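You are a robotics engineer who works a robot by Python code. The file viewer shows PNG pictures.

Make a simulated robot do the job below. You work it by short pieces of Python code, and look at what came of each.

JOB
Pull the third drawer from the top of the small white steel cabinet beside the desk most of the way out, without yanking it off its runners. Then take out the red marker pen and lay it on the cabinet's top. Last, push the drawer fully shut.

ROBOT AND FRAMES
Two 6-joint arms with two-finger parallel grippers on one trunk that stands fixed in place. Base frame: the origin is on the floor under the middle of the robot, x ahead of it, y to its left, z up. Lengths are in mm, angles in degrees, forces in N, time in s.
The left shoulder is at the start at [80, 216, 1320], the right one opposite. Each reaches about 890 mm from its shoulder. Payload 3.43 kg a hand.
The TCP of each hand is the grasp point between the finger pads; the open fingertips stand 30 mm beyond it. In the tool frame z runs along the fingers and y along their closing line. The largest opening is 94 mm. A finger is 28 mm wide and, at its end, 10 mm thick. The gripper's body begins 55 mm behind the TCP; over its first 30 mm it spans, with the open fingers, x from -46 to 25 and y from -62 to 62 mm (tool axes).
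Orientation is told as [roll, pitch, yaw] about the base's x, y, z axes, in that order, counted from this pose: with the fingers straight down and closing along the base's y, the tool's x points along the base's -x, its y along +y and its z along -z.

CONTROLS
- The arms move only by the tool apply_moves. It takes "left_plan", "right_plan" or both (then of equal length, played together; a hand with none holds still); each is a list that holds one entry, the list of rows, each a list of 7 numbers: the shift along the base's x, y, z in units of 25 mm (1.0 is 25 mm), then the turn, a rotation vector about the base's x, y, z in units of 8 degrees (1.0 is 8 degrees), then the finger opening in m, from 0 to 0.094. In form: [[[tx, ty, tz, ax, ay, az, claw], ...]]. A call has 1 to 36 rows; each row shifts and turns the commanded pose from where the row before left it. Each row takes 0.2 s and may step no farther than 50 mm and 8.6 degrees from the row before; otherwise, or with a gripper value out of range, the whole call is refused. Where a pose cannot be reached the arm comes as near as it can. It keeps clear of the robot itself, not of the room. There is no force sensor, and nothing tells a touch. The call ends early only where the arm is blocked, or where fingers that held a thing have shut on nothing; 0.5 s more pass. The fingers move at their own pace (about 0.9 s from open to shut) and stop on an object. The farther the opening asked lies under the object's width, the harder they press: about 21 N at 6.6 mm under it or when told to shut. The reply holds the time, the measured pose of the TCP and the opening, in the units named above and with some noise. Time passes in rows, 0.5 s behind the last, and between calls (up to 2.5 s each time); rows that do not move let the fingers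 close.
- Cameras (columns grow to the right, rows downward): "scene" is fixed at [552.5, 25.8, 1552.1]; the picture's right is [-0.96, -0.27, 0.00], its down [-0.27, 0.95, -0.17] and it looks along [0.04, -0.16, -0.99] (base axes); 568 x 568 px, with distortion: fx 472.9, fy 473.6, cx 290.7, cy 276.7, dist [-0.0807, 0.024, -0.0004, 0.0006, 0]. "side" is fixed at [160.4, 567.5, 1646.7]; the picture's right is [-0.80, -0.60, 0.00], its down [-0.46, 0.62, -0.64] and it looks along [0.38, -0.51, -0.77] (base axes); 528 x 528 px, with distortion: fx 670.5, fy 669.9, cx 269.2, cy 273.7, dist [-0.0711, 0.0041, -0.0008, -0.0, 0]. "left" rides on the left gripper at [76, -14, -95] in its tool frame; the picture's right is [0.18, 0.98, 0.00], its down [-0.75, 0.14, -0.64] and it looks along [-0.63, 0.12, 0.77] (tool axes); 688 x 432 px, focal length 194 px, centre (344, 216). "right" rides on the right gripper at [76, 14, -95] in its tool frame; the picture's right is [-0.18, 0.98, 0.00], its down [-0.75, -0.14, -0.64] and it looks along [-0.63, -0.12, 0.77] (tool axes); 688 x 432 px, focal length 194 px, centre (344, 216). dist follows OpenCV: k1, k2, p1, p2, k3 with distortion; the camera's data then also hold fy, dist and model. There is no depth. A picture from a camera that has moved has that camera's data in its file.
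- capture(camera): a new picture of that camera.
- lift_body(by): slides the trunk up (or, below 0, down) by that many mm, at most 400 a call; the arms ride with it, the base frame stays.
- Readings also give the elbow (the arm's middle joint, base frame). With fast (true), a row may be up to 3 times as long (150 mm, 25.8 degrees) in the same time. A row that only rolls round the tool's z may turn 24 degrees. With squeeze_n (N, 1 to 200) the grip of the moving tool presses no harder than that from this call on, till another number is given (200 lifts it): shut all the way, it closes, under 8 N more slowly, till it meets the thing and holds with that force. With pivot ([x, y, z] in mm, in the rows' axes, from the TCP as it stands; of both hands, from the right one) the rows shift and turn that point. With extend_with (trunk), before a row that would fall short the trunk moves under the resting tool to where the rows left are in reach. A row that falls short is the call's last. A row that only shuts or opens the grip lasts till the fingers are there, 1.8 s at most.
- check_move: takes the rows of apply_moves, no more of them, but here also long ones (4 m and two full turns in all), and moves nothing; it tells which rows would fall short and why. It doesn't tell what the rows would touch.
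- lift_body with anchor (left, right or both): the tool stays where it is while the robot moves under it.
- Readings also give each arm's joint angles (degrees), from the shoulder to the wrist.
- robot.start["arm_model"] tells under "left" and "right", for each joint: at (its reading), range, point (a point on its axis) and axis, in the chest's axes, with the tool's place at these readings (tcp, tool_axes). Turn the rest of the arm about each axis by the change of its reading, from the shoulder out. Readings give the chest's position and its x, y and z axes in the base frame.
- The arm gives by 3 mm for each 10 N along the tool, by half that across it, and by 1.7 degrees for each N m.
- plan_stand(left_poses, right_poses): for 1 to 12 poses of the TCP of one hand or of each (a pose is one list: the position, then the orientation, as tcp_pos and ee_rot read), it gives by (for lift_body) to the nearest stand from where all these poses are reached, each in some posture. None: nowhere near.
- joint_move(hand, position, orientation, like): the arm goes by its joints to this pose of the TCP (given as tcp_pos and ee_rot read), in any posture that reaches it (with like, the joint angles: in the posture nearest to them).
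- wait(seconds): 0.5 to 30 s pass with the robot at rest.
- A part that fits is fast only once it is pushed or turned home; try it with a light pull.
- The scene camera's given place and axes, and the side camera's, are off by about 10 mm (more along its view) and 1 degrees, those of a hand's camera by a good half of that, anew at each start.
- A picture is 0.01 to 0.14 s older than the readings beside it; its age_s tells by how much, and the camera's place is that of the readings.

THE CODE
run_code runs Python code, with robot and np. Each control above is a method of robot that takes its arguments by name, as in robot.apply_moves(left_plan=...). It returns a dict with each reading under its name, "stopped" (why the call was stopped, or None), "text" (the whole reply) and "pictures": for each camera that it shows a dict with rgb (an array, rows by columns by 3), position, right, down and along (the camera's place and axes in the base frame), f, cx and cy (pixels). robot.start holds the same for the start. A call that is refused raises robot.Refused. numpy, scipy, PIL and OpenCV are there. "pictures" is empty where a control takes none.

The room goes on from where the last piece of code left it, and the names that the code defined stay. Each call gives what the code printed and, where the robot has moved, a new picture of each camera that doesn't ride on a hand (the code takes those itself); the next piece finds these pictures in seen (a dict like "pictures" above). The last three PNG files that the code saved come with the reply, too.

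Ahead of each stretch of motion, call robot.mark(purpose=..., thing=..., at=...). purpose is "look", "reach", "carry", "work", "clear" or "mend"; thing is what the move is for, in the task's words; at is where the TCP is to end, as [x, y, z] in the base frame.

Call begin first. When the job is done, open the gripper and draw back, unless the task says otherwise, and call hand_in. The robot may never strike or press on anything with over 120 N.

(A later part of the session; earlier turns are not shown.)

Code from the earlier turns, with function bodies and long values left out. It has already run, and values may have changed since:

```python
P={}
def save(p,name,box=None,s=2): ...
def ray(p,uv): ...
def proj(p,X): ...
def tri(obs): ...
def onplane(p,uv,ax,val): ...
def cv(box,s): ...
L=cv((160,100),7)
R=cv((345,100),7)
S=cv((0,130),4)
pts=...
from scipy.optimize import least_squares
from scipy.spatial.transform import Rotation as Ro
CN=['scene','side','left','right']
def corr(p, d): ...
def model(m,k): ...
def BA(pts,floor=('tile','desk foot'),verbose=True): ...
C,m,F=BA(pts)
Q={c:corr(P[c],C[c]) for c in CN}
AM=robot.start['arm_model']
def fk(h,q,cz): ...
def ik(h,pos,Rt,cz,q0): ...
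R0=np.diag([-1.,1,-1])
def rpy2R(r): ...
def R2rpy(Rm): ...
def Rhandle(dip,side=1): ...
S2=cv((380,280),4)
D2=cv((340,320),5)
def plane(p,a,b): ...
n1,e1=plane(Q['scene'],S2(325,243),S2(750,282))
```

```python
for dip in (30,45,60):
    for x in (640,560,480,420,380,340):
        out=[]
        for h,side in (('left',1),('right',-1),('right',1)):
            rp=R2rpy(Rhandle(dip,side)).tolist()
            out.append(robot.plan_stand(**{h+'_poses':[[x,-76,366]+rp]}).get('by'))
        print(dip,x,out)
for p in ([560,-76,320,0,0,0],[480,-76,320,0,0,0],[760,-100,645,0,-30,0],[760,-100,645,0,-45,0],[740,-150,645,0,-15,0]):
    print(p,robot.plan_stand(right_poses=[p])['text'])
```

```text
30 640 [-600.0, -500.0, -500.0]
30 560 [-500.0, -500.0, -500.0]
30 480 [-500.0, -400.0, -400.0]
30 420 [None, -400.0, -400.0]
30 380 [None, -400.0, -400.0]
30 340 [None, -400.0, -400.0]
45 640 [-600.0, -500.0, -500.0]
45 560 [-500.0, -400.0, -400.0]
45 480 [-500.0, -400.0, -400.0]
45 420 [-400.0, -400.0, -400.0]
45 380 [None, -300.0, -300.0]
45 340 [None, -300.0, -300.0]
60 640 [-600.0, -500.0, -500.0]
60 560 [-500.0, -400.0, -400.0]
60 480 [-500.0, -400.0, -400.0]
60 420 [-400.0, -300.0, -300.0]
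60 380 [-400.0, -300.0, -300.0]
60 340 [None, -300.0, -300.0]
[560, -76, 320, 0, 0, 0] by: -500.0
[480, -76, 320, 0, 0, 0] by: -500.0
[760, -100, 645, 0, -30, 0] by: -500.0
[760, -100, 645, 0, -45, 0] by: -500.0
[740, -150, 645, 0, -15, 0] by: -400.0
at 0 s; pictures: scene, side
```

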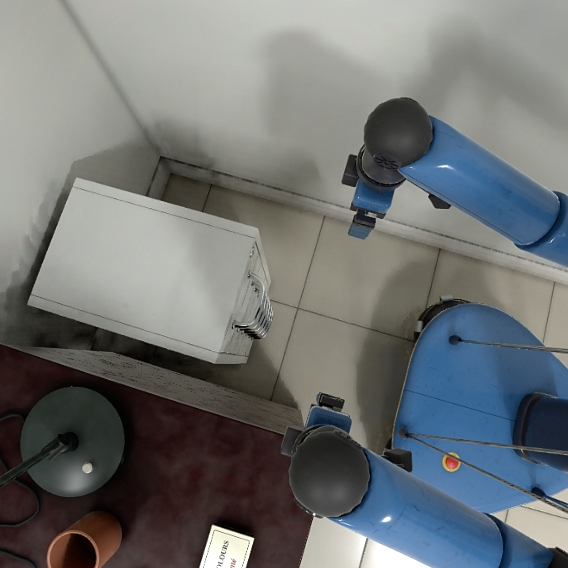

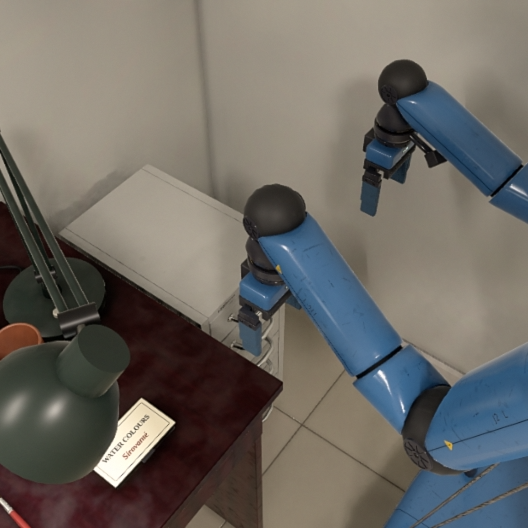

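```python
def longrows(p0,Ra,ways,g):
    rows=[]
    for p,Rb in ways:
        rows.append(list((np.array(p,float)-p0)/25)+list(np.degrees(Ro.from_matrix(Rb@Ra.T).as_rotvec())/8)+[g]); p0=np.array(p,float);Ra=Rb
    return [[[float(v) for v in r] for r in rows]]
st=robot.start
pl=np.array(st['left_tcp_pos']);Rl=rpy2R(st['left_ee_rot']);pr=np.array(st['right_tcp_pos']);Rr=rpy2R(st['right_ee_rot'])
for dz in (380,400,450):
  for d0,d1 in ((35,35),(40,40),(40,60)):
    ways=[((560,-76,420+dz),Rhandle(d0))]+[((x,-76,366+dz),Rhandle(d0+(d1-d0)*(640-x)/300)) for x in (640,560,480,420,400,380,360,340,320)]
    print(dz,d0,d1,robot.check_move(left_plan=longrows(pl,Rl,ways,0.03))['text'])
```

```text
380 35 35 left hand would fall short: row 6, 7, 8, 9, 10 (row 6: the arm would meet the robot's body; short by 17.0 mm and 0.0 degrees; no clear posture reaches the last pose from here; it does with the tool turned by [-12.0, 21.0, -17.0] degrees about the base axes; with extend_with the robot looks for a place from which the rows are in reach)
380 40 40 left hand would fall short: row 6, 7, 8, 9, 10 (row 6: the arm would meet the robot's body; short by 5.0 mm and 0.0 degrees; no clear posture reaches the last pose from here; it does with the tool turned by [0.0, 30.0, 0.0] degrees about the base axes; with extend_with the robot looks for a place from which the rows are in reach)
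380 40 60 left hand would fall short: row 9, 10 (row 9: the arm would meet the robot's body; short by 13.0 mm and 1.0 degrees; no clear posture reaches the last pose from here; it does with the tool turned by [0.0, 15.0, 0.0] degrees about the base axes; with extend_with the robot looks for a place from which the rows are in reach)
400 35 35 left hand would fall short: row 6, 7, 8, 9, 10 (row 6: the arm would meet the robot's body; short by 17.0 mm and 0.0 degrees; no clear posture reaches the last pose from here; it does with the tool turned by [-12.0, 21.0, -17.0] degrees about the base axes; with extend_with the robot looks for a place from which the rows are in reach)
400 40 40 left hand would fall short: row 6, 7, 8, 9, 10 (row 6: the arm would meet the robot's body; short by 5.0 mm and 0.0 degrees; no clear posture reaches the last pose from here; it does with the tool turned by [0.0, 30.0, 0.0] degrees about the base axes; with extend_with the robot looks for a place from which the rows are in reach)
400 40 60 left hand would fall short: row 9, 10 (row 9: the arm would meet the robot's body; short by 13.0 mm and 1.0 degrees; no clear posture reaches the last pose from here; it does with the tool turned by [0.0, 15.0, 0.0] degrees about the base axes; with extend_with the robot looks for a place from which the rows are in reach)
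450 35 35 left hand would fall short: row 6, 7, 8, 9, 10 (row 6: the arm would meet the robot's body; short by 17.0 mm and 0.0 degrees; no clear posture reaches the last pose from here; it does with the tool turned by [-12.0, 21.0, -17.0] degrees about the base axes; with extend_with the robot looks for a place from which the rows are in reach)
450 40 40 left hand would fall short: row 6, 7, 8, 9, 10 (row 6: the arm would meet the robot's body; short by 5.0 mm and 0.0 degrees; no clear posture reaches the last pose from here; it does with the tool turned by [0.0, 30.0, 0.0] degrees about the base axes; with extend_with the robot looks for a place from which the rows are in reach)
450 40 60 left hand would fall short: row 9, 10 (row 9: the arm would meet the robot's body; short by 13.0 mm and 1.0 degrees; no clear posture reaches the last pose from here; it does with the tool turned by [0.0, 15.0, 0.0] degrees about the base axes; with extend_with the robot looks for a place from which the rows are in reach)
at 0 s; pictures: scene, side
```

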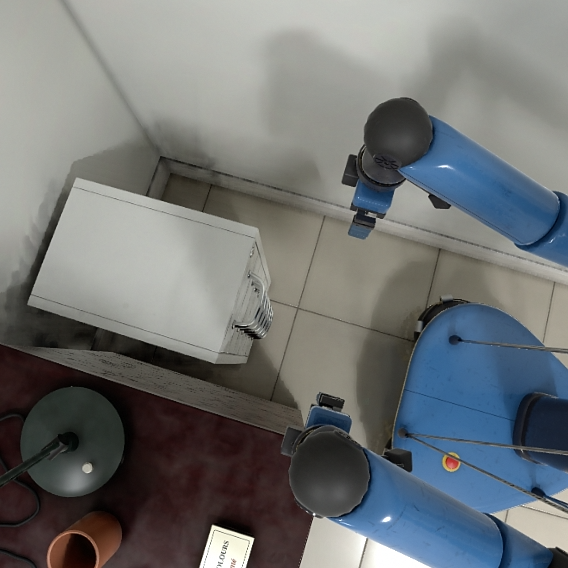

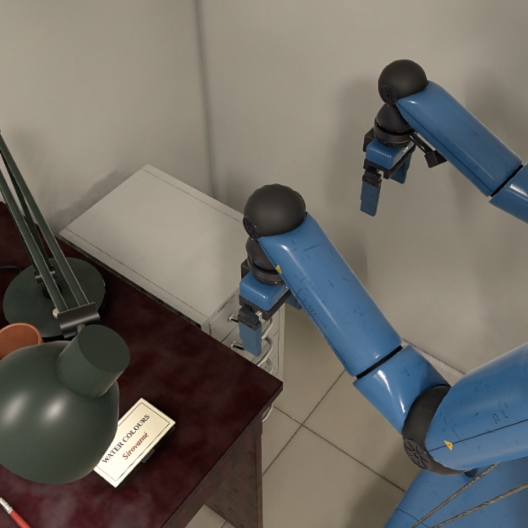

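```python
def Rh(dip,sw):
    return Rhandle(dip)@Ro.from_euler('y',-sw,degrees=True).as_matrix()
print(Rh(30,25)*100)
dz=400
xs=(640,560,480,420,400,380,360,340,320,300)
for dip,sw in ((30,20),(30,25),(35,25),(30,30),(35,30)):
    ways=[((570,-40,400+dz),Rh(dip,sw))]+[((x,-71,366+dz),Rh(dip,sw)) for x in xs]
    rw=[((540,-270,530+dz),rpy2R([0,-15,0]))]*len(ways)
    print(dip,sw,robot.check_move(left_plan=longrows(pl,Rl,ways,0.03),right_plan=longrows(pr,Rr,rw,0.05))['text'][:170])
    q=st['left_joint angles']
    for x in (640,500,360):
        q,e=ik('left',np.array([x,-71,366]),Rh(dip,sw),920,q); pp=fk('left',q,920)[2]; print('   ',x,q,round(e,1),pp[3],pp[5])
print(ik('right',np.array([540,-270,530]),rpy2R([0,-15,0]),920,st['right_joint angles']))
```

```text
[[ 36.6  50.   78.5]
 [ 90.6   0.  -42.3]
 [-21.1  86.6 -45.3]]
30 20 left hand would fall short: row 9, 10, 11 (row 9: the arm would meet the robot's body; short by 20.0 mm and 0.0 degrees; no clear posture reaches the last pose from here;
    640 [-28.7  19.5   0.   53.4 -25.5 -12.2 -51. ] 0.0 [216.5 139.7 591. ] [473.2  -0.9 462.3]
    500 [-40.4  -1.5   0.   81.  -40.9 -24.  -32. ] 0.0 [100.6 196.9 556.9] [333.2  -0.9 462.3]
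    360 [-62.3 -15.4   0.   94.1 -59.8 -40.5  -5.1] 0.0 [ 51.6 268.2 560.9] [193.2  -0.9 462.3]
30 25 left hand would fall short: row 9, 10, 11 (row 9: the arm would meet the robot's body; short by 5.0 mm and 0.0 degrees; no clear posture reaches the last pose from here; 
    640 [-26.5  19.3   0.   53.    9.8  -9.4 -86.8] 0.0 [218.3 145.6 590.5] [479.1  15.6 458.9]
    500 [-37.5  -2.3   0.   81.1 -27.5 -18.  -45.8] 0.0 [ 97.6 200.9 556.6] [339.1  15.6 458.9]
    360 [-59.1 -17.    0.   94.6 -58.5 -32.3  -7.2] 0.0 [ 43.6 274.9 562.7] [199.1  15.6 458.9]
35 25 left hand would fall short: row 10, 11 (row 10: the arm would meet the robot's body; short by 15.0 mm and 0.0 degrees; no clear posture reaches the last pose from here; i
    640 [-26.   19.8   0.   55.   11.1 -16.4 -86. ] 0.0 [221.2 145.7 591.7] [487.8  15.6 472.6]
    500 [-36.6  -1.8   0.   83.2 -15.  -23.6 -56.1] 0.0 [100.2 199.5 556.8] [347.8  15.6 472.6]
    360 [-57.3 -16.9   0.   97.2 -45.8 -33.5 -17.7] 0.0 [ 41.9 273.6 562.7] [207.8  15.6 472.6]
30 30 left hand would fall short: row 10, 11 (row 10: the arm would meet the robot's body; short by 8.0 mm and 0.0 degrees; no clear posture reaches the last pose from here; it
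    640 [ -24.3   19.7    0.    51.7   49.6  -11.2 -127. ] 0.0 [222.8 150.2 591.4] [486.2  31.5 454.8]
    500 [-34.5  -2.6   0.   80.7  -3.1 -13.8 -70.5] 0.0 [ 96.5 203.2 556.5] [346.2  31.5 454.8]
    360 [-55.4 -18.2   0.   94.8 -55.7 -23.8 -10.8] 0.0 [ 35.6 278.6 564.3] [206.2  31.4 454.8]
35 30 left hand would fall short: row 11 (row 11: the arm would meet the robot's body; short by 21.0 mm and 0.0 degrees; no clear posture reaches the last pose from here; it do
    640 [ -23.8   20.1    0.    53.6   35.7  -17.  -110.9] 0.0 [225.3 150.4 592.5] [494.6  31.5 467.9]
    500 [-33.7  -2.2   0.   82.7   3.7 -20.4 -74.9] 0.0 [ 99.  201.8 556.6] [354.6  31.5 467.9]
    360 [-53.7 -18.1   0.   97.2 -39.6 -25.6 -24.5] 0.0 [ 33.9 277.  564.2] [214.6  31.5 467.9]
(array([   7.5,   14.7,    0. ,  109.7,    2.1, -109.5,   -6.5]), np.float64(1.1546823733752367e-11))
at 0 s; pictures: scene, side
```

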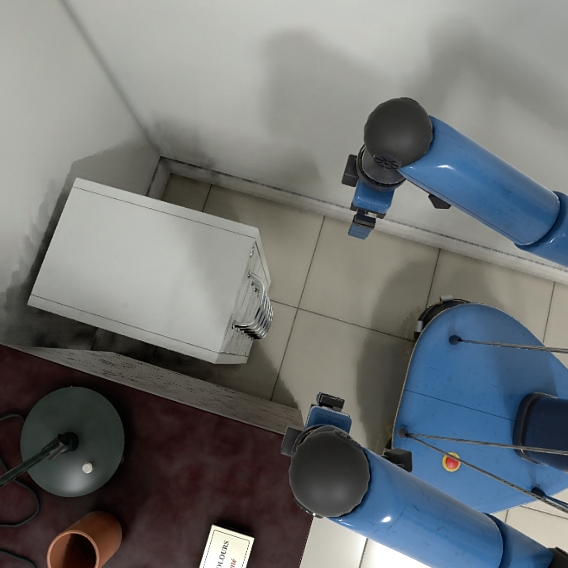

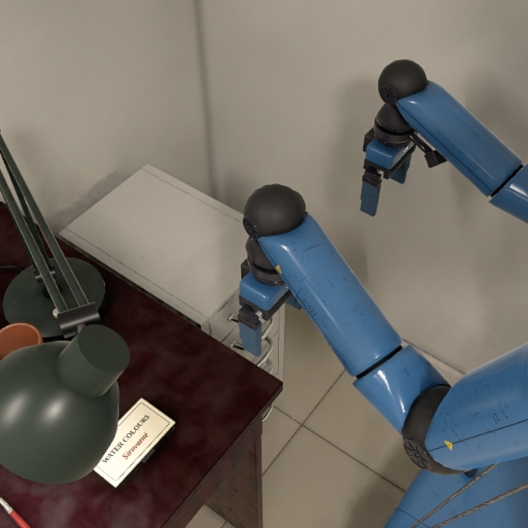

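```python
from scipy.spatial.transform import Slerp
from scipy.interpolate import PchipInterpolator
cmd={'left':[pl.copy(),R0.copy(),0.094],'right':[pr.copy(),R0.copy(),0.094]}
def ease(n,ramp=0.3):
    t=(np.arange(n)+.5)/n; v=np.minimum(1,np.minimum(t,1-t)/ramp); return np.cumsum(v)/v.sum()
def path(h,ways,n,ramp=0.3,ts=None):
    """ways: list of (pos,R,gap); smooth path from the commanded pose, as n poses"""
    W=[tuple(cmd[h])]+list(ways)
    Ps=np.array([w[0] for w in W],float); Rs=Ro.from_matrix(np.array([w[1] for w in W])); G=[w[2] for w in W]
    if ts is None:
        d=[max(np.linalg.norm(Ps[i+1]-Ps[i]),4*np.degrees((Rs[i+1]*Rs[i].inv()).magnitude()),1e-3) for i in range(len(W)-1)]
        ts=np.r_[0,np.cumsum(d)]/np.sum(d); ts[-1]=1
    s=np.clip(ease(n,ramp),0,1)
    return list(zip(PchipInterpolator(ts,Ps)(s),Slerp(ts,Rs)(s).as_matrix(),np.interp(s,ts,G)))
def torows(h,poses):
    p0,Ra,_=cmd[h]; rows=[]
    for p,Rb,g in poses:
        rows.append([float(v) for v in list((np.array(p,float)-p0)/25)+list(np.degrees(Ro.from_matrix(Rb@Ra.T).as_rotvec())/8)+[min(max(g,0),0.094)]]); p0=np.array(p,float);Ra=Rb
    return [rows]
def check(**k):
    pl_={h+'_plan':torows(h,v) for h,v in k.items()}
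    for h,v in pl_.items():
        a=np.array(v[0]); print(h,'max step',(np.linalg.norm(a[:,:3],axis=1).max()*25).round(1),(np.linalg.norm(a[:,3:6],axis=1).max()*8).round(2))
    t=robot.check_move(**pl_)['text']; print(t); return 'short' not in t or 'no row' in t.lower()
def go(extra={},**k):
    global last
    last=robot.apply_moves(**{h+'_plan':torows(h,v) for h,v in k.items()},**extra)
    for h,v in k.items(): cmd[h]=[np.array(v[-1][0],float),v[-1][1],v[-1][2]]
    print(last['text']); return last
RG=Rh(36,23)
lp=path('left',[((565,-52,417+400),RG,0.034)],18,0.2)
rp=path('right',[((492,-268,490+400),rpy2R([0,-10,0]),0.094)],18,0.2)
q=st['left_joint angles']
for p,Rm,g in lp:
    q,e=ik('left',p,Rm,1320,q); print(q,round(e,1),fk('left',q,1320)[2][5])
print(ik('right',rp[-1][0],rp[-1][1],1320,st['right_joint angles']))
ok=check(left=lp,right=rp)
print(ok)
```

```text
[ -15.5   13.     0.   101.1   -0.4 -113.6   14.4] 0.0 [ 487.1  102.  1071.3]
[ -16.5   12.6    0.   101.3   -1.6 -112.    12.3] 0.0 [ 483.1   95.1 1069.7]
[ -18.2   12.     0.   101.6   -3.6 -109.1    8.9] 0.0 [ 476.2   84.3 1066.5]
[ -20.5   11.     0.   101.9   -6.1 -104.8    4.2] 0.0 [ 466.2   70.5 1061.1]
[ -22.6    9.9    0.   102.    -8.4 -100.1   -0.4] 0.0 [ 455.9   58.1 1054.3]
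[-24.5   8.9   0.  102.  -10.5 -95.1  -5.1] 0.0 [ 445.8   47.6 1046.3]
[-26.2   7.8   0.  101.7 -12.2 -89.7  -9.7] 0.0 [ 436.1   39.  1037.4]
[-27.7   6.7   0.  101.3 -13.6 -84.1 -14.3] 0.0 [ 427.3   32.1 1027.4]
[-28.9   5.7   0.  100.5 -14.7 -78.3 -19.1] 0.0 [ 419.5   27.  1016.6]
[-29.8   4.8   0.   99.5 -15.5 -72.2 -24. ] 0.0 [ 413.    23.5 1005.2]
[-30.5   4.1   0.   98.3 -15.8 -66.  -29.3] 0.0 [408.   21.5 993.2]
[-30.8   3.5   0.   96.7 -15.5 -59.6 -35. ] 0.0 [404.7  20.9 980.8]
[-30.9   3.2   0.   94.8 -14.5 -53.1 -41.5] 0.0 [403.2  21.4 968.1]
[-30.6   3.1   0.   92.6 -12.6 -46.7 -48.8] 0.0 [403.7  22.8 955.4]
[-30.2   3.4   0.   90.1  -9.4 -40.6 -57.4] 0.0 [406.2  24.8 943.2]
[-29.7   3.8   0.   88.1  -6.  -36.5 -64.6] 0.0 [409.2  26.6 934.7]
[-29.4   4.1   0.   86.9  -3.4 -34.2 -69.5] 0.0 [411.5  27.7 929.6]
[-29.3   4.2   0.   86.4  -2.5 -33.4 -71.2] 0.0 [412.3  28.1 927.9]
(array([   7.8,    7.9,    0. ,  111.9,    1.4, -109.9,   -7.2]), np.float64(7.084154926765362e-13))
left_plan max step 12.5 7.81
right_plan max step 3.3 0.69
every row is in reach
True
at 0 s; pictures: scene, side
```

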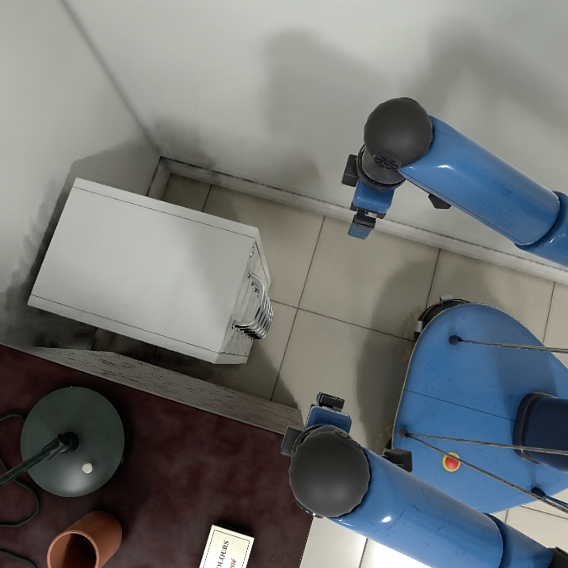

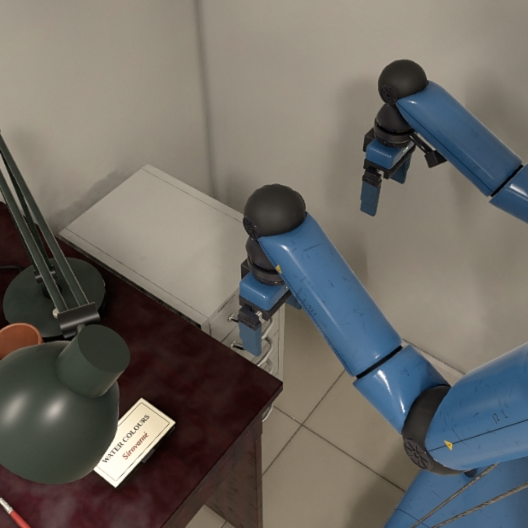

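```python
robot.mark(purpose='reach',thing='handle of the third drawer from the top',at=[641,-72,366])
go(left=lp,right=rp)
def cap(c):
    p=robot.capture(camera=c)['pictures'][c]; p['name']=c; return p
P1={c:cap(c) for c in CN}
save(P1['left'],'l.png'); save(P1['right'],'r.png')
```

```text
t: 4.4
left_tcp_pos: [565.8, -50.7, 817.6]
left_ee_rot: [56.3, -13.3, -109.0]
left_finger_gap: 33.1
left_joint angles: [-29.1, 4.1, 0.0, 86.7, -2.2, -33.5, -71.5]
left_elbow: [133.6, 181.6, 961.5]
right_tcp_pos: [491.5, -267.4, 890.5]
right_ee_rot: [-0.3, -9.9, -0.1]
right_finger_gap: 94.6
right_joint angles: [7.6, 7.8, 0.0, 112.2, 1.2, -110.2, -7.1]
right_elbow: [166.3, -226.1, 965.1]
left joints allow a turn about the tool's z of: [100.0, -240.0]
right joints allow a turn about the tool's z of: [180.0, -160.0]
trunk travel left (down, up): [-652.0, 188.0]
chest position: [-0.2, -1.1, 1319.9]
chest axes: [[1.0, 0.0, -0.0002], [0.0, 1.0, 0.0], [0.0002, 0.0, 1.0]]
at 4 s; pictures: scene, side, l.png, r.png
```

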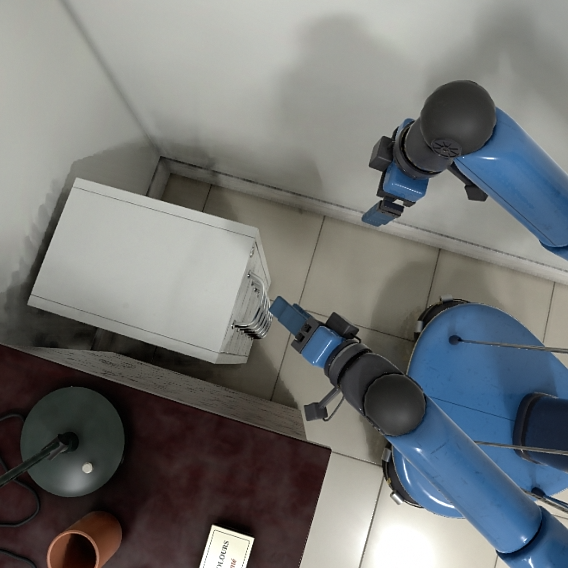

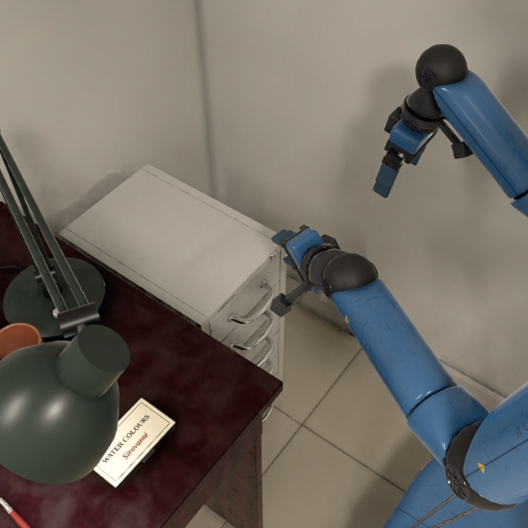

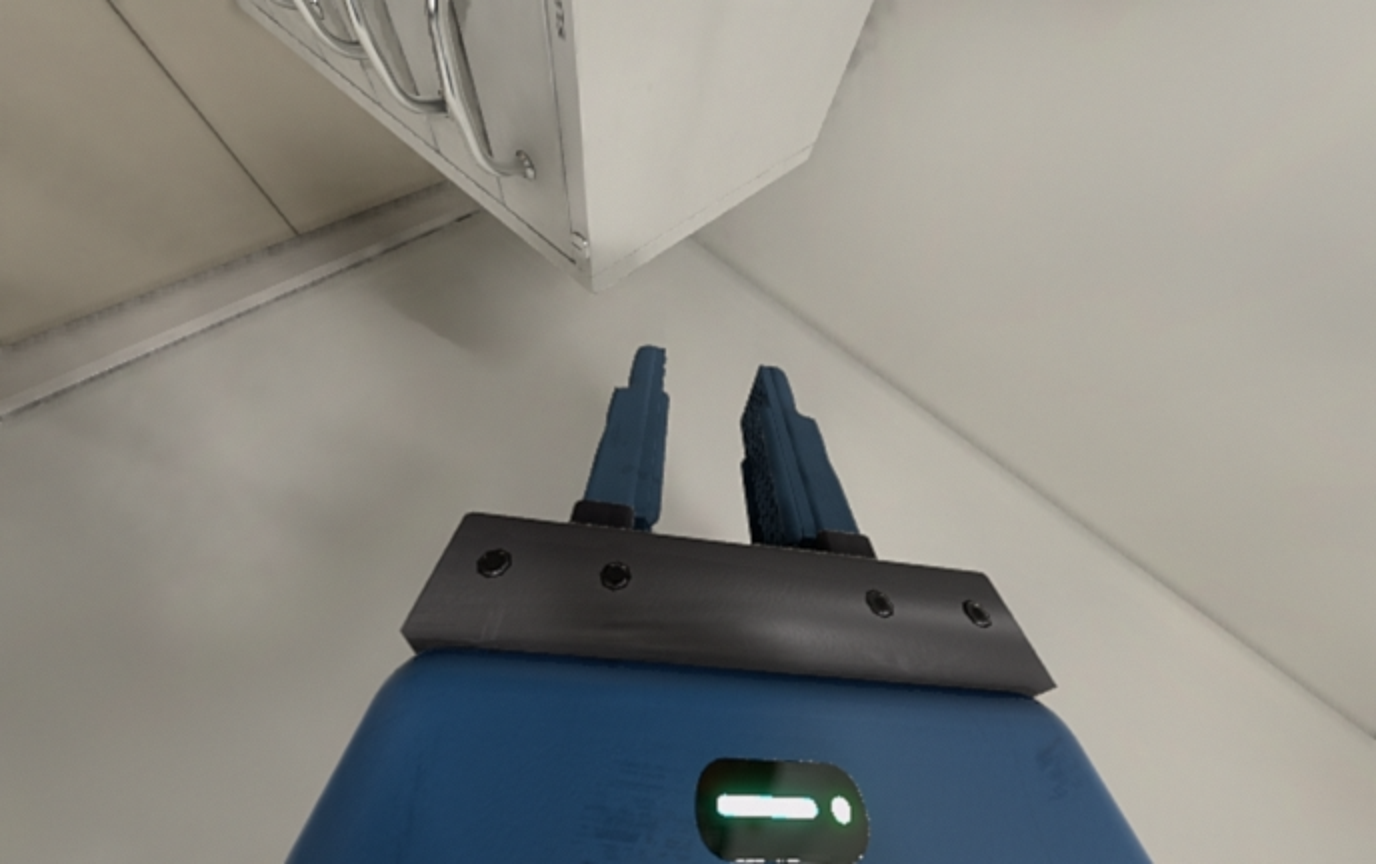

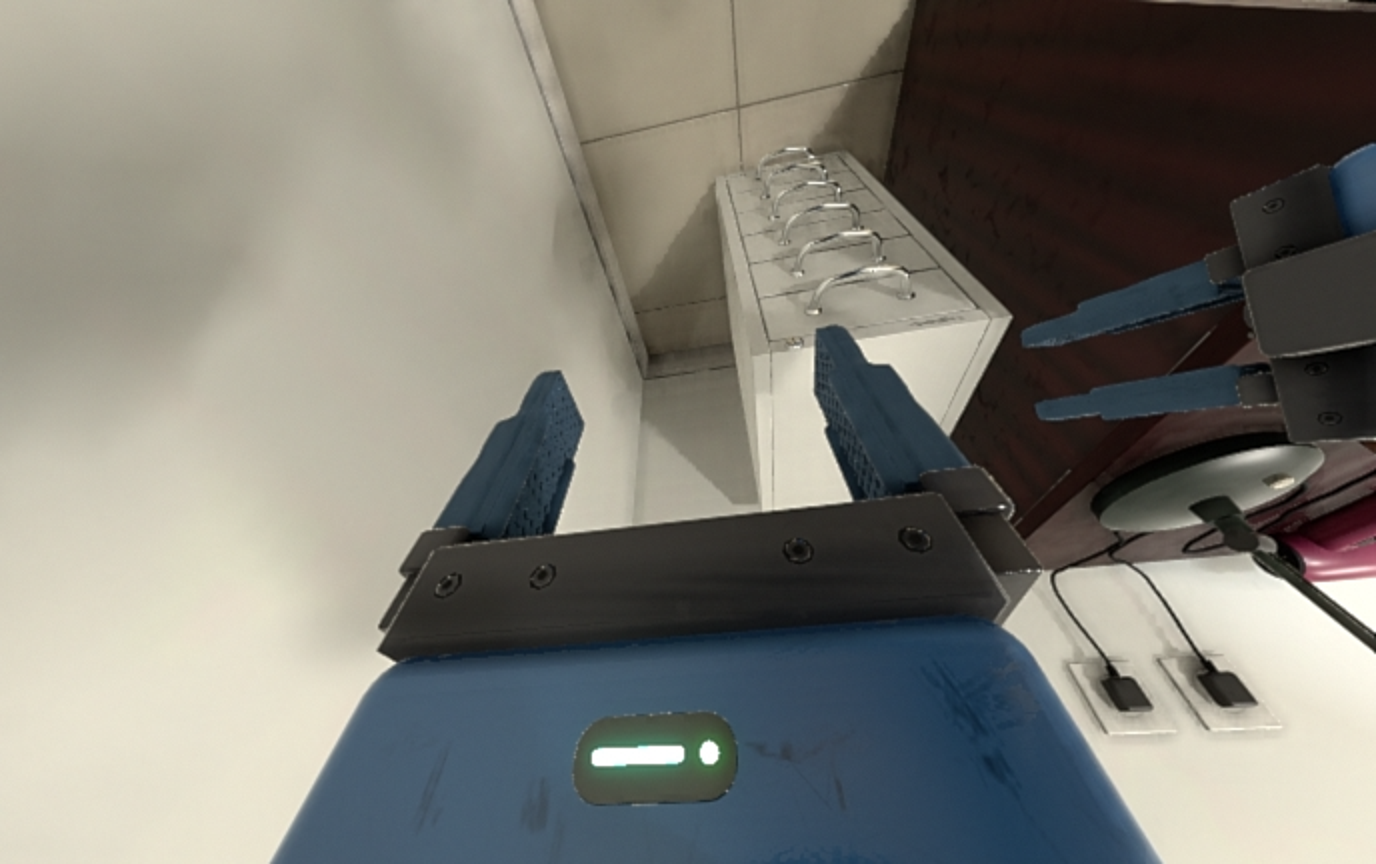

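```python
Q1={c:corr(P1[c],C[c]) for c in CN}
cam=tri([(Q1['scene'],np.array([309,420])),(Q1['side'],np.array([278,316]))]); dc=tri([(Q1['scene'],np.array([331,449])),(Q1['side'],np.array([282,381.5]))])
print(cam,dc,P1['left']['position'])
if dc[0][1]-cam[0][1]>30:
    last=robot.lift_body(by=-400); print(last['text'])
    for h in cmd: cmd[h][0]=cmd[h][0]+[0,0,-400]
    P2={c:cap(c) for c in CN}
    save(P2['left'],'l.png'); save(P2['right'],'r.png')
```

```text
(array([502.9,  89.2, 831.6]), [[3.0, -1.0], [-3.0, -0.1]]) (array([455.4, 134.5, 749.1]), [[-0.4, 0.2], [0.4, -0.0]]) [510.5  59.  839.7]
t: 9.7
left_tcp_pos: [565.6, -49.6, 419.2]
left_ee_rot: [56.3, -13.3, -109.0]
left_finger_gap: 33.1
left_joint angles: [-29.1, 4.1, 0.0, 86.8, -2.2, -33.7, -71.5]
left_elbow: [135.2, 184.5, 560.4]
right_tcp_pos: [492.6, -266.5, 491.3]
right_ee_rot: [-0.3, -9.9, -0.1]
right_finger_gap: 94.6
right_joint angles: [7.7, 7.9, 0.0, 112.2, 1.2, -110.3, -7.1]
right_elbow: [165.1, -227.5, 566.5]
trunk travel left (down, up): [-252.0, 588.0]
chest position: [0.1, 0.3, 920.5]
chest axes: [[1.0, 0.0, -0.0001], [0.0, 1.0, 0.0], [0.0001, 0.0, 1.0]]
at 10 s; pictures: scene, side, l.png, r.png
```

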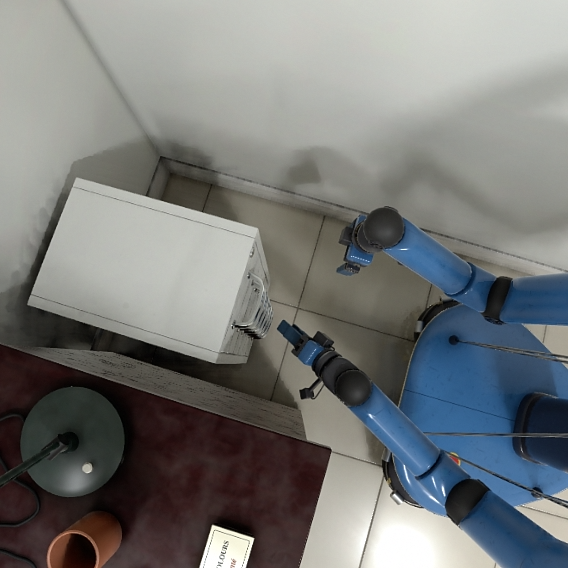

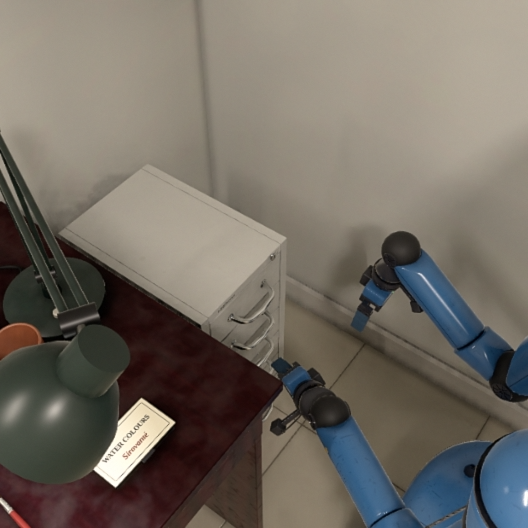

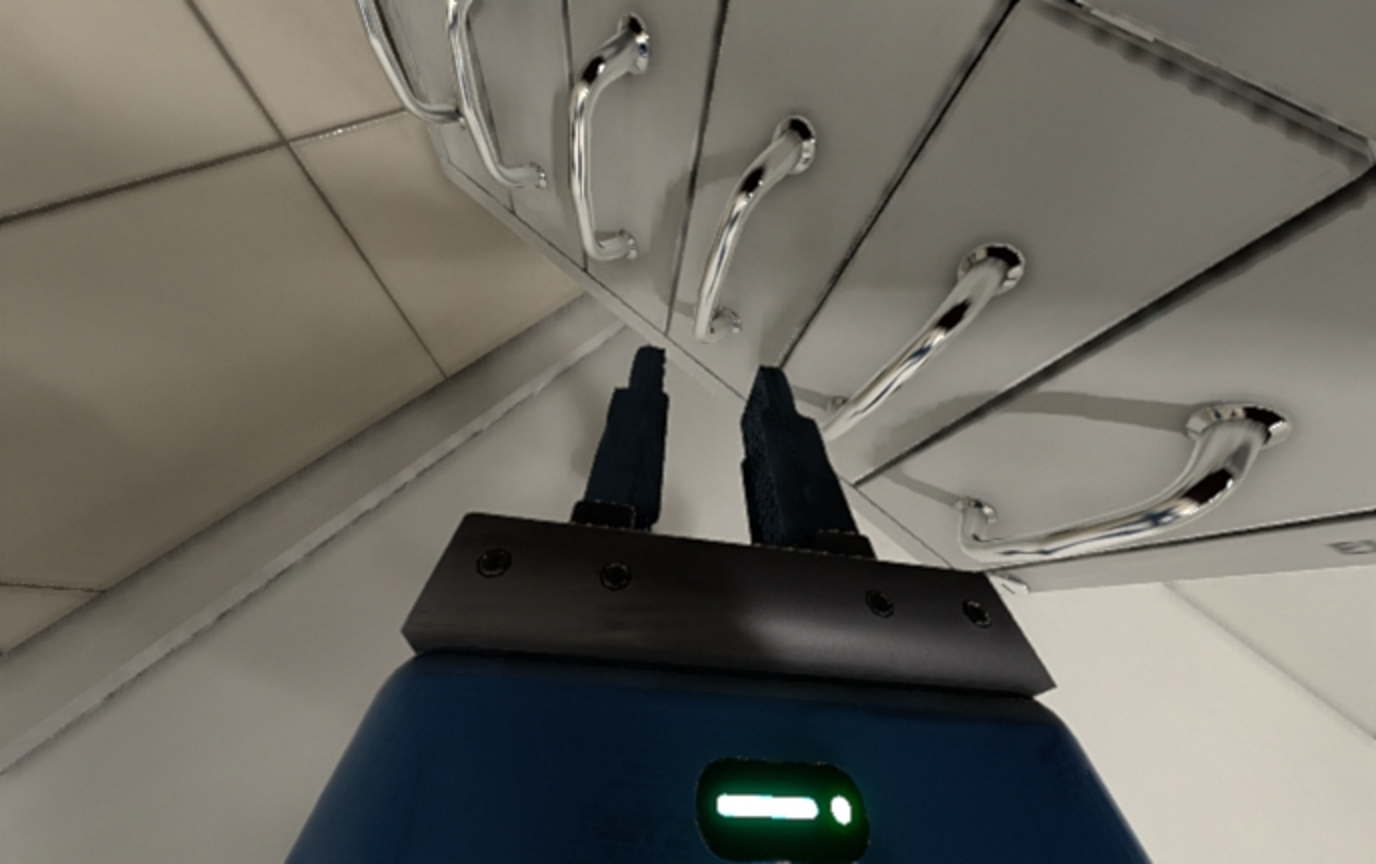

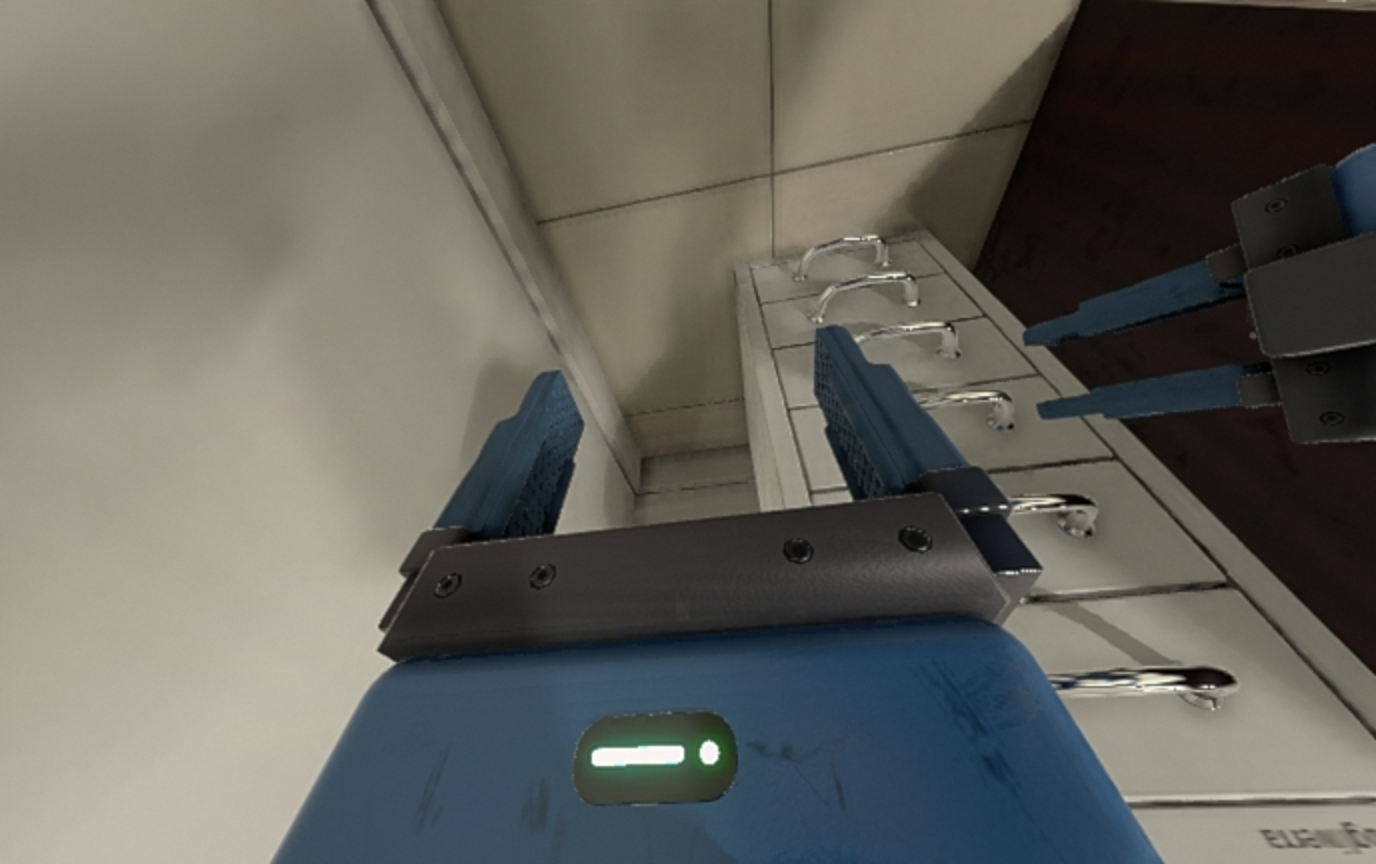

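```python
H=cv((0,0),2)
def add(k,p,uv): pts.setdefault(k,[]).append((p,H(*uv)))
for k,uv in {'top front right':(595,292),'top back right':(808,158),'h1 right':(525,165),'d1 top right':(575,265)}.items(): add(k,P1['left'],uv)
for k,uv in {'top front right':(753,356),'top front left':(1013,317),'h1 right':(812,311),'h1 left':(906,296),'h2 right':(797,273),'h2 left':(879,260),'h3 right':(784,242),'bot front right':(715,178),'bot front left':(846,151),'tile':(738,107),'d12 right':(758,298),'d12 left':(940,267)}.items(): add(k,P1['right'],uv)
for k,uv in {'h1 left':(1238,426),'h1 right':(977,511),'h2 left':(991,268),'h3 left':(795,145),'h3 right':(728,321),'h4 left':(633,44),'h4 right':(625,244),'h5 right':(537,177),'tile':(286,142),'d12 right':(856,485),'d34 right':(667,335),'d45 right':(586,270),'top front right':(1003,594)}.items(): add(k,P2['left'],uv)
for k,uv in {'h1 left':(1204,694),'h2 left':(1078,524),'h3 left':(1001,422),'h4 left':(948,353),'h5 left':(912,303),'h5 right':(816,319),'h6 right':(800,279),'tile':(772,175),'d12 left':(1231,586),'d23 left':(1114,457),'d34 left':(1039,374),'d34 right':(788,408),'d45 right':(772,349),'d23 right':(810,492),'bot front right':(733,264),'bot front left':(927,228)}.items(): add(k,P2['right'],uv)
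C,m,F=BA(pts)
Q2={c:corr(P2[c],C[c]) for c in CN};Q1={c:corr(P1[c],C[c]) for c in CN}
hz=lambda k: m['zt']-(k-1)*m['pitch']-m['hz']
print('h3 z',hz(3))
print([onplane(Q2['left'],H(*uv),2,hz(3))[:2].tolist() for uv in [(770,165),(750,188),(735,215),(722,250),(711,285),(704,320)]])
print([onplane(Q2['left'],H(*uv),2,hz(4))[:2].tolist() for uv in [(600,70),(582,100),(578,140),(580,190),(586,230)]])
print([onplane(Q1['left'],H(*uv),2,hz(1))[:2].tolist() for uv in [(437,5),(445,50),(457,100),(475,140),(495,166)]])
```

```text
top front right [ 689.2 -216.   622.3] [[0.4, -0.1], [-0.5, 0.6], [0.1, 0.4], [-1.0, 2.1], [-0.3, 0.8], [-17.8, 1.5]]
top front left [688.8  59.7 622.3] [[-0.2, 0.4], [-0.1, 1.0], [0.1, -0.3], [0.3, 0.4], [-0.5, 0.4]]
top back right [1084.9 -215.4  622.3] [[-0.3, 0.3], [-0.0, -0.1], [-0.7, 0.4]]
top back left [1084.5   60.2  622.3] [[-0.1, 0.1], [-0.0, -0.0]]
bot front left [688.8  59.7   2.3] [[-0.7, -0.2], [0.6, 0.5], [-0.5, 0.1], [-0.4, -0.1], [-1.1, 0.7]]
bot front right [ 689.2 -216.     2.3] [[1.1, -0.5], [-0.1, -0.4], [0.2, -0.1], [0.1, 0.1], [0.3, 0.2]]
h1 right [ 687.1 -133.2  555.2] [[0.1, -0.2], [0.4, 0.1], [-0.2, 1.7], [0.3, 0.3], [0.5, -0.4]]
h1 left [686.9 -23.1 555.2] [[0.2, -0.1], [-0.1, -0.8], [0.1, 0.1], [0.2, 0.0], [0.7, -0.2], [-2.0, -1.3]]
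h2 right [ 687.1 -133.2  458.8] [[-0.1, -0.0], [-0.2, -0.1], [-0.2, 0.0]]
h2 left [686.9 -23.1 458.8] [[-0.0, -0.6], [-0.1, 0.3], [-0.4, -0.4], [-0.1, -0.8], [0.0, 0.6], [-0.3, 0.9]]
h3 right [ 687.1 -133.2  362.4] [[-0.5, 0.2], [-0.0, -0.2], [-0.1, 0.3], [0.7, 0.0]]
h3 left [686.9 -23.1 362.4] [[0.2, -0.6], [1.2, 0.0], [-0.6, -0.0], [0.1, 0.2]]
h4 right [ 687.1 -133.2  265.9] [[-0.7, 0.9], [-0.1, -0.2], [1.5, -0.1]]
d1 top right [ 689.2 -192.9  600.4] [[0.6, 1.0], [0.2, 0.3], [-0.3, -1.1]]
d1 top left [688.8  36.6 600.4] [[-1.2, -0.2], [0.5, 0.4]]
d12 right [ 689.2 -192.9  504. ] [[0.6, -0.1], [-0.3, -0.6], [0.1, 0.5], [-0.8, -0.6]]
d12 left [688.8  36.6 504. ] [[-0.4, -0.3], [0.7, -0.3], [-0.2, 0.5], [1.8, -0.4]]
d23 right [ 689.2 -192.9  407.6] [[0.4, 0.1], [-0.6, -0.2], [0.3, 0.1]]
d23 left [688.8  36.6 407.6] [[-0.5, -0.3], [0.4, -0.4], [1.2, 0.2]]
d34 right [ 689.2 -192.9  311.1] [[0.1, 0.1], [-0.4, 0.0], [-0.3, -0.7], [0.1, 0.4]]
d34 left [688.8  36.6 311.1] [[-0.1, -0.3], [-0.4, -0.4], [0.1, 0.0]]
desk corner [450.7 133.  753.7] [[0.0, 0.0], [0.0, 0.0]]
desk foot [481.  157.2  -0.1] [[-0.4, -0.3], [0.5, 0.2]]
tile [ 579.4 -156.9    0.1] [[0.0, 0.4], [0.0, 0.1], [0.2, 0.1], [0.1, 0.6], [0.1, -0.0], [-0.2, -0.8]]
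h4 left [686.9 -23.1 265.9] [[0.2, -0.1], [0.5, -0.5]]
h5 right [ 687.1 -133.2  169.5] [[0.6, -0.7], [-0.2, -1.3]]
d45 right [ 689.2 -192.9  214.7] [[0.2, -0.1], [0.1, -0.1]]
h5 left [686.9 -23.1 169.5] [[-0.4, -1.1]]
h6 right [ 687.1 -133.2   73.1] [[-0.6, -1.1]]
{'scene': [4.85, -4.91, 21.76, 0.7, -0.2, -0.78], 'side': [6.37, 6.76, -4.16, 0.16, -0.0, 0.05], 'left': [-3.94, -1.36, -5.66, -0.0, -0.45, -0.06], 'right': [2.29, -0.05, -5.28, 0.17, 0.28, -0.43]}
{'x0': (np.float64(689.0), np.float64(0.6)), 'yc': (np.float64(-78.2), np.float64(1.0)), 'yaw': (np.float64(0.1), np.float64(0.1)), 'W': (np.float64(275.6), np.float64(0.8)), 'H': (np.float64(622.3), np.float64(1.5)), 'Dp': (np.float64(395.7), np.float64(1.7)), 'zt': (np.float64(600.4), np.float64(1.5)), 'pitch': (np.float64(96.4), np.float64(0.2)), 'dw': (np.float64(229.5), np.float64(0.6)), 'hw': (np.float64(110.1), np.float64(0.4)), 'hz': (np.float64(45.2), np.float64(0.4)), 'zb': (np.float64(2.3), np.float64(2.1))}
h3 z 362.35575881842647
[[669.9, -26.1], [658.0, -31.6], [651.6, -41.1], [648.7, -57.4], [647.4, -77.7], [650.5, -105.7]]
[[665.0, -29.1], [652.9, -38.3], [648.6, -54.3], [647.2, -79.3], [649.2, -105.1]]
[[654.5, -39.5], [651.6, -57.2], [649.8, -80.5], [653.8, -104.0], [663.2, -123.8]]
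at 10 s; pictures: none, as the robot has not moved
```

```python
pts['top front right'].pop()
C,m,F=BA(pts,verbose=False)
bar=np.array([647.3,-78,362.4])
tg=bar-RG[:,2]*10
print(tg)
off=np.array(last['left_tcp_pos'])-cmd['left'][0]; print(off)
cmd['left'][0]=cmd['left'][0]+[0.7,2.3,1.5]
cmd['right'][0]=cmd['right'][0]+[0.2,1.6,1.1]
lp=path('left',[(tg-RG[:,2]*40,RG,0.030),(tg,RG,0.030)],10,0.35)
if check(left=lp):
    go(left=lp)
    P3={c:cap(c) for c in ('left','right')}
    save(P3['left'],'l.png'); save(P3['right'],'r.png')
```

```text
{'scene': [5.08, -4.59, 19.64, 0.71, -0.2, -0.75], 'side': [6.09, 7.66, -6.5, 0.19, 0.0, 0.03], 'left': [-3.8, -1.56, -5.45, 0.02, -0.44, -0.14], 'right': [2.23, -0.16, -5.16, 0.17, 0.28, -0.43]}
{'x0': (np.float64(689.2), np.float64(0.6)), 'yc': (np.float64(-78.1), np.float64(1.0)), 'yaw': (np.float64(0.1), np.float64(0.1)), 'W': (np.float64(276.5), np.float64(0.8)), 'H': (np.float64(621.5), np.float64(1.6)), 'Dp': (np.float64(397.1), np.float64(1.7)), 'zt': (np.float64(600.1), np.float64(1.5)), 'pitch': (np.float64(96.4), np.float64(0.2)), 'dw': (np.float64(229.6), np.float64(0.6)), 'hw': (np.float64(110.2), np.float64(0.4)), 'hz': (np.float64(45.2), np.float64(0.4)), 'zb': (np.float64(1.8), np.float64(2.1))}
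[639.9 -74.1 367.8]
[0.6 2.4 2.2]
left_plan max step 14.3 0.0
every row is in reach
t: 12.1
left_tcp_pos: [639.6, -73.8, 366.4]
left_ee_rot: [56.3, -13.4, -108.9]
left_finger_gap: 30.0
left_joint angles: [-27.2, 20.2, 0.0, 55.3, 1.5, -18.3, -75.7]
left_elbow: [224.0, 140.7, 590.4]
right_tcp_pos: [491.8, -267.0, 490.7]
right_ee_rot: [-0.3, -9.9, -0.1]
right_finger_gap: 94.6
right_joint angles: [7.6, 7.9, 0.0, 112.1, 1.2, -110.1, -7.1]
right_elbow: [165.1, -227.5, 566.5]
left joints allow a turn about the tool's z of: [100.0, -250.0]
trunk travel left (down, up): [-252.0, 588.0]
chest position: [0.2, 0.2, 920.6]
chest axes: [[1.0, 0.0, -0.0002], [0.0, 1.0, 0.0001], [0.0002, -0.0001, 1.0]]
at 12 s; pictures: scene, side, l.png, r.png
```

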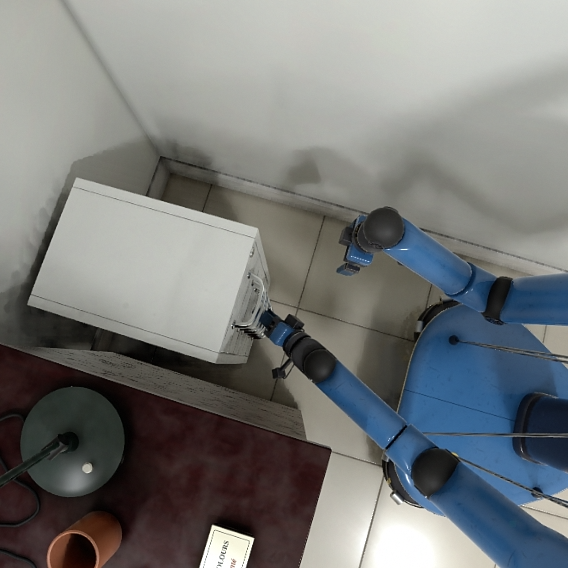

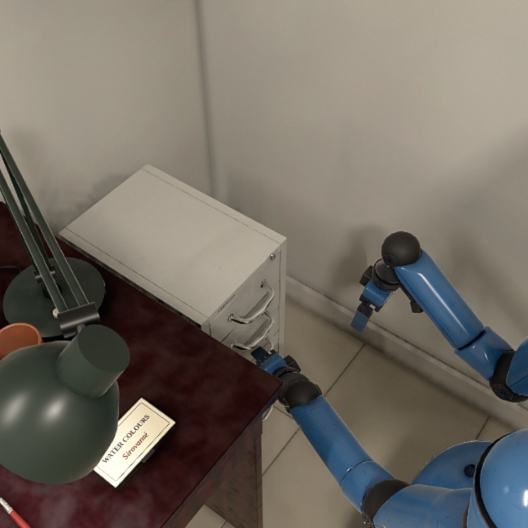

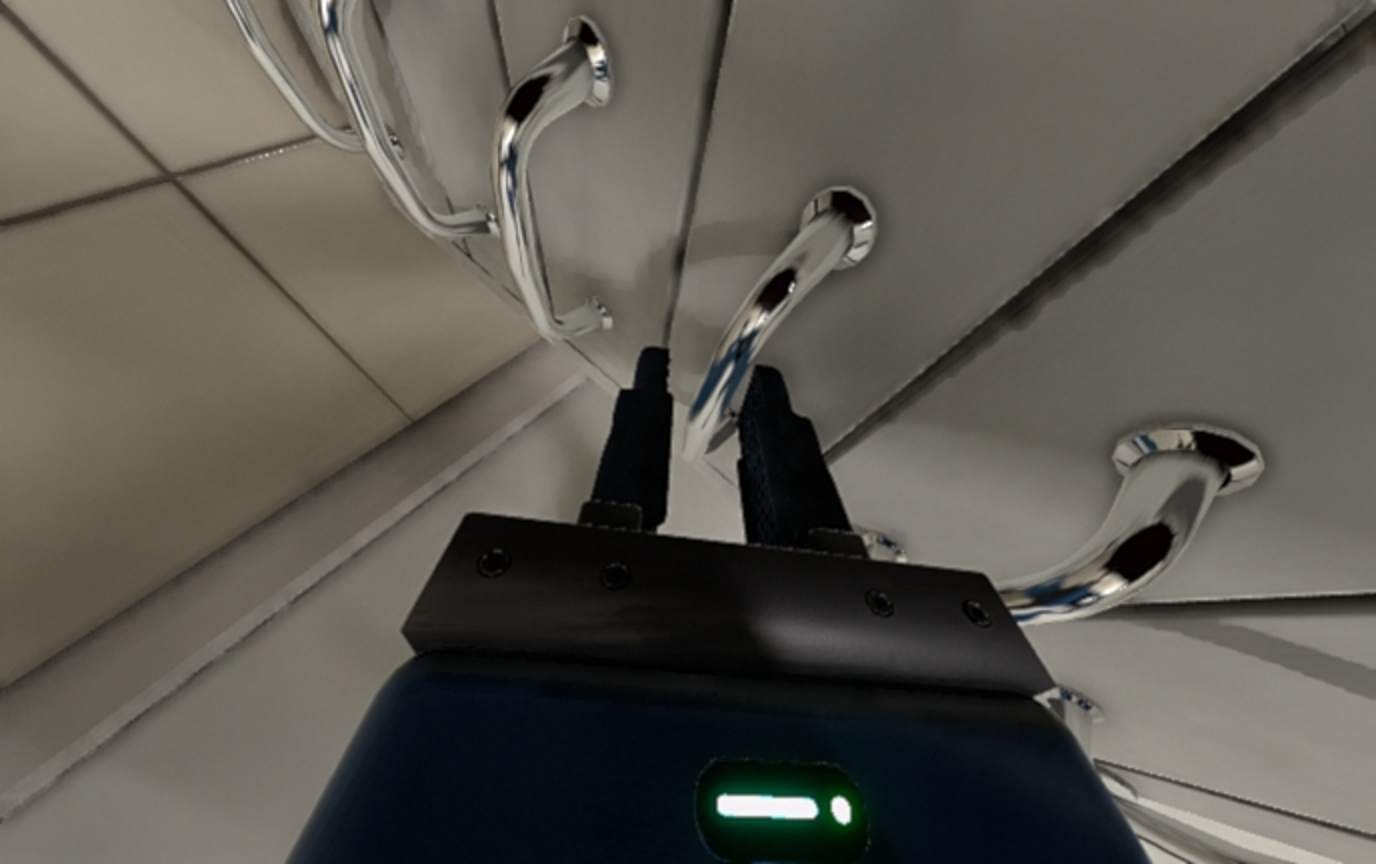

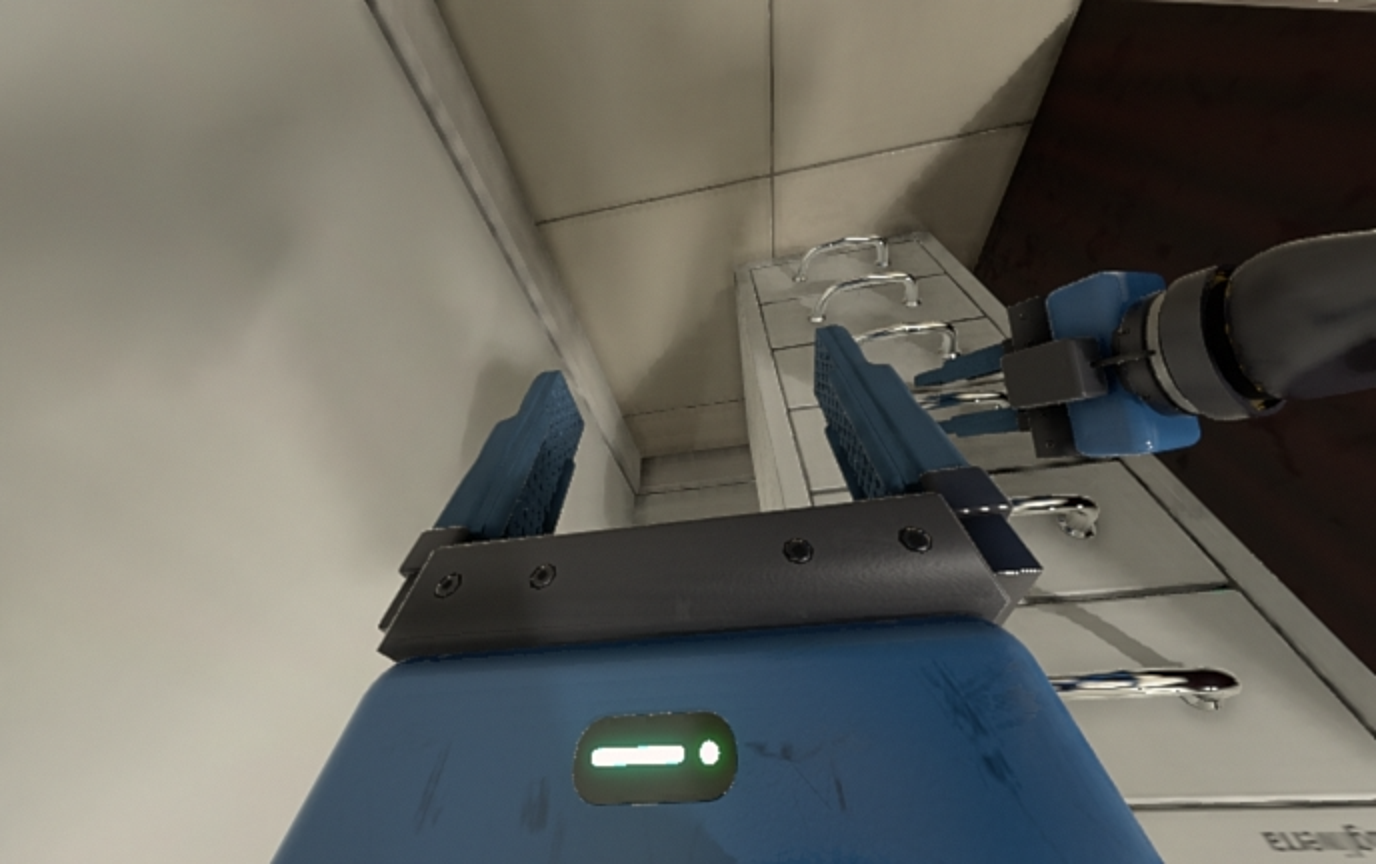

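```python
g0=cmd['left'][0].copy()
go(left=[(g0,RG,0.0)])
shut_tcp=np.array(last['left_tcp_pos'])
if 4<last['left_finger_gap']<14:
    robot.mark(purpose='work',thing='third drawer from the top: pull it most of the way out',at=[360,-74,368])
    lp=path('left',[(g0+[-210,0,0],RG,0.0)],18,0.3)
    if check(left=lp):
        go(left=lp)
P4={c:cap(c) for c in CN}
save(P4['left'],'l.png'); save(P4['right'],'r.png'); save(P4['scene'],'s.png',(210,230,390,410),6)
```

```text
t: 13.1
left_tcp_pos: [639.1, -74.0, 366.7]
left_ee_rot: [56.2, -13.4, -108.9]
left_finger_gap: 12.3
left_joint angles: [-27.2, 20.1, 0.0, 55.5, 1.3, -18.4, -75.5]
left_elbow: [222.7, 145.8, 595.3]
right_tcp_pos: [491.8, -267.1, 490.6]
right_ee_rot: [-0.3, -9.9, -0.1]
right_finger_gap: 94.6
right_joint angles: [7.6, 7.9, 0.0, 112.1, 1.2, -110.1, -7.1]
right_elbow: [165.1, -227.5, 566.5]
left joints allow a turn about the tool's z of: [100.0, -250.0]
trunk travel left (down, up): [-252.0, 588.0]
chest position: [0.2, 0.2, 920.6]
chest axes: [[1.0, 0.0, -0.0002], [0.0, 1.0, 0.0001], [0.0002, -0.0001, 1.0]]
left_plan max step 16.6 0.0
every row is in reach
t: 17.0
left_tcp_pos: [431.5, -73.3, 367.2]
left_ee_rot: [56.3, -13.2, -108.7]
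left_finger_gap: 12.3
left_joint angles: [-46.8, -9.2, 0.0, 91.6, -33.2, -30.8, -34.2]
left_elbow: [62.9, 231.7, 558.7]
right_tcp_pos: [491.9, -267.1, 490.4]
right_ee_rot: [-0.3, -9.9, -0.1]
right_finger_gap: 94.6
right_joint angles: [7.7, 7.9, 0.0, 112.1, 1.2, -110.1, -7.1]
right_elbow: [165.1, -227.5, 566.5]
left joints allow a turn about the tool's z of: [130.0, -200.0]
trunk travel left (down, up): [-252.0, 588.0]
chest position: [0.3, 0.1, 920.6]
chest axes: [[1.0, 0.0, -0.0003], [0.0, 1.0, 0.0003], [0.0003, -0.0003, 1.0]]
at 17 s; pictures: scene, side, l.png, r.png, s.png
```

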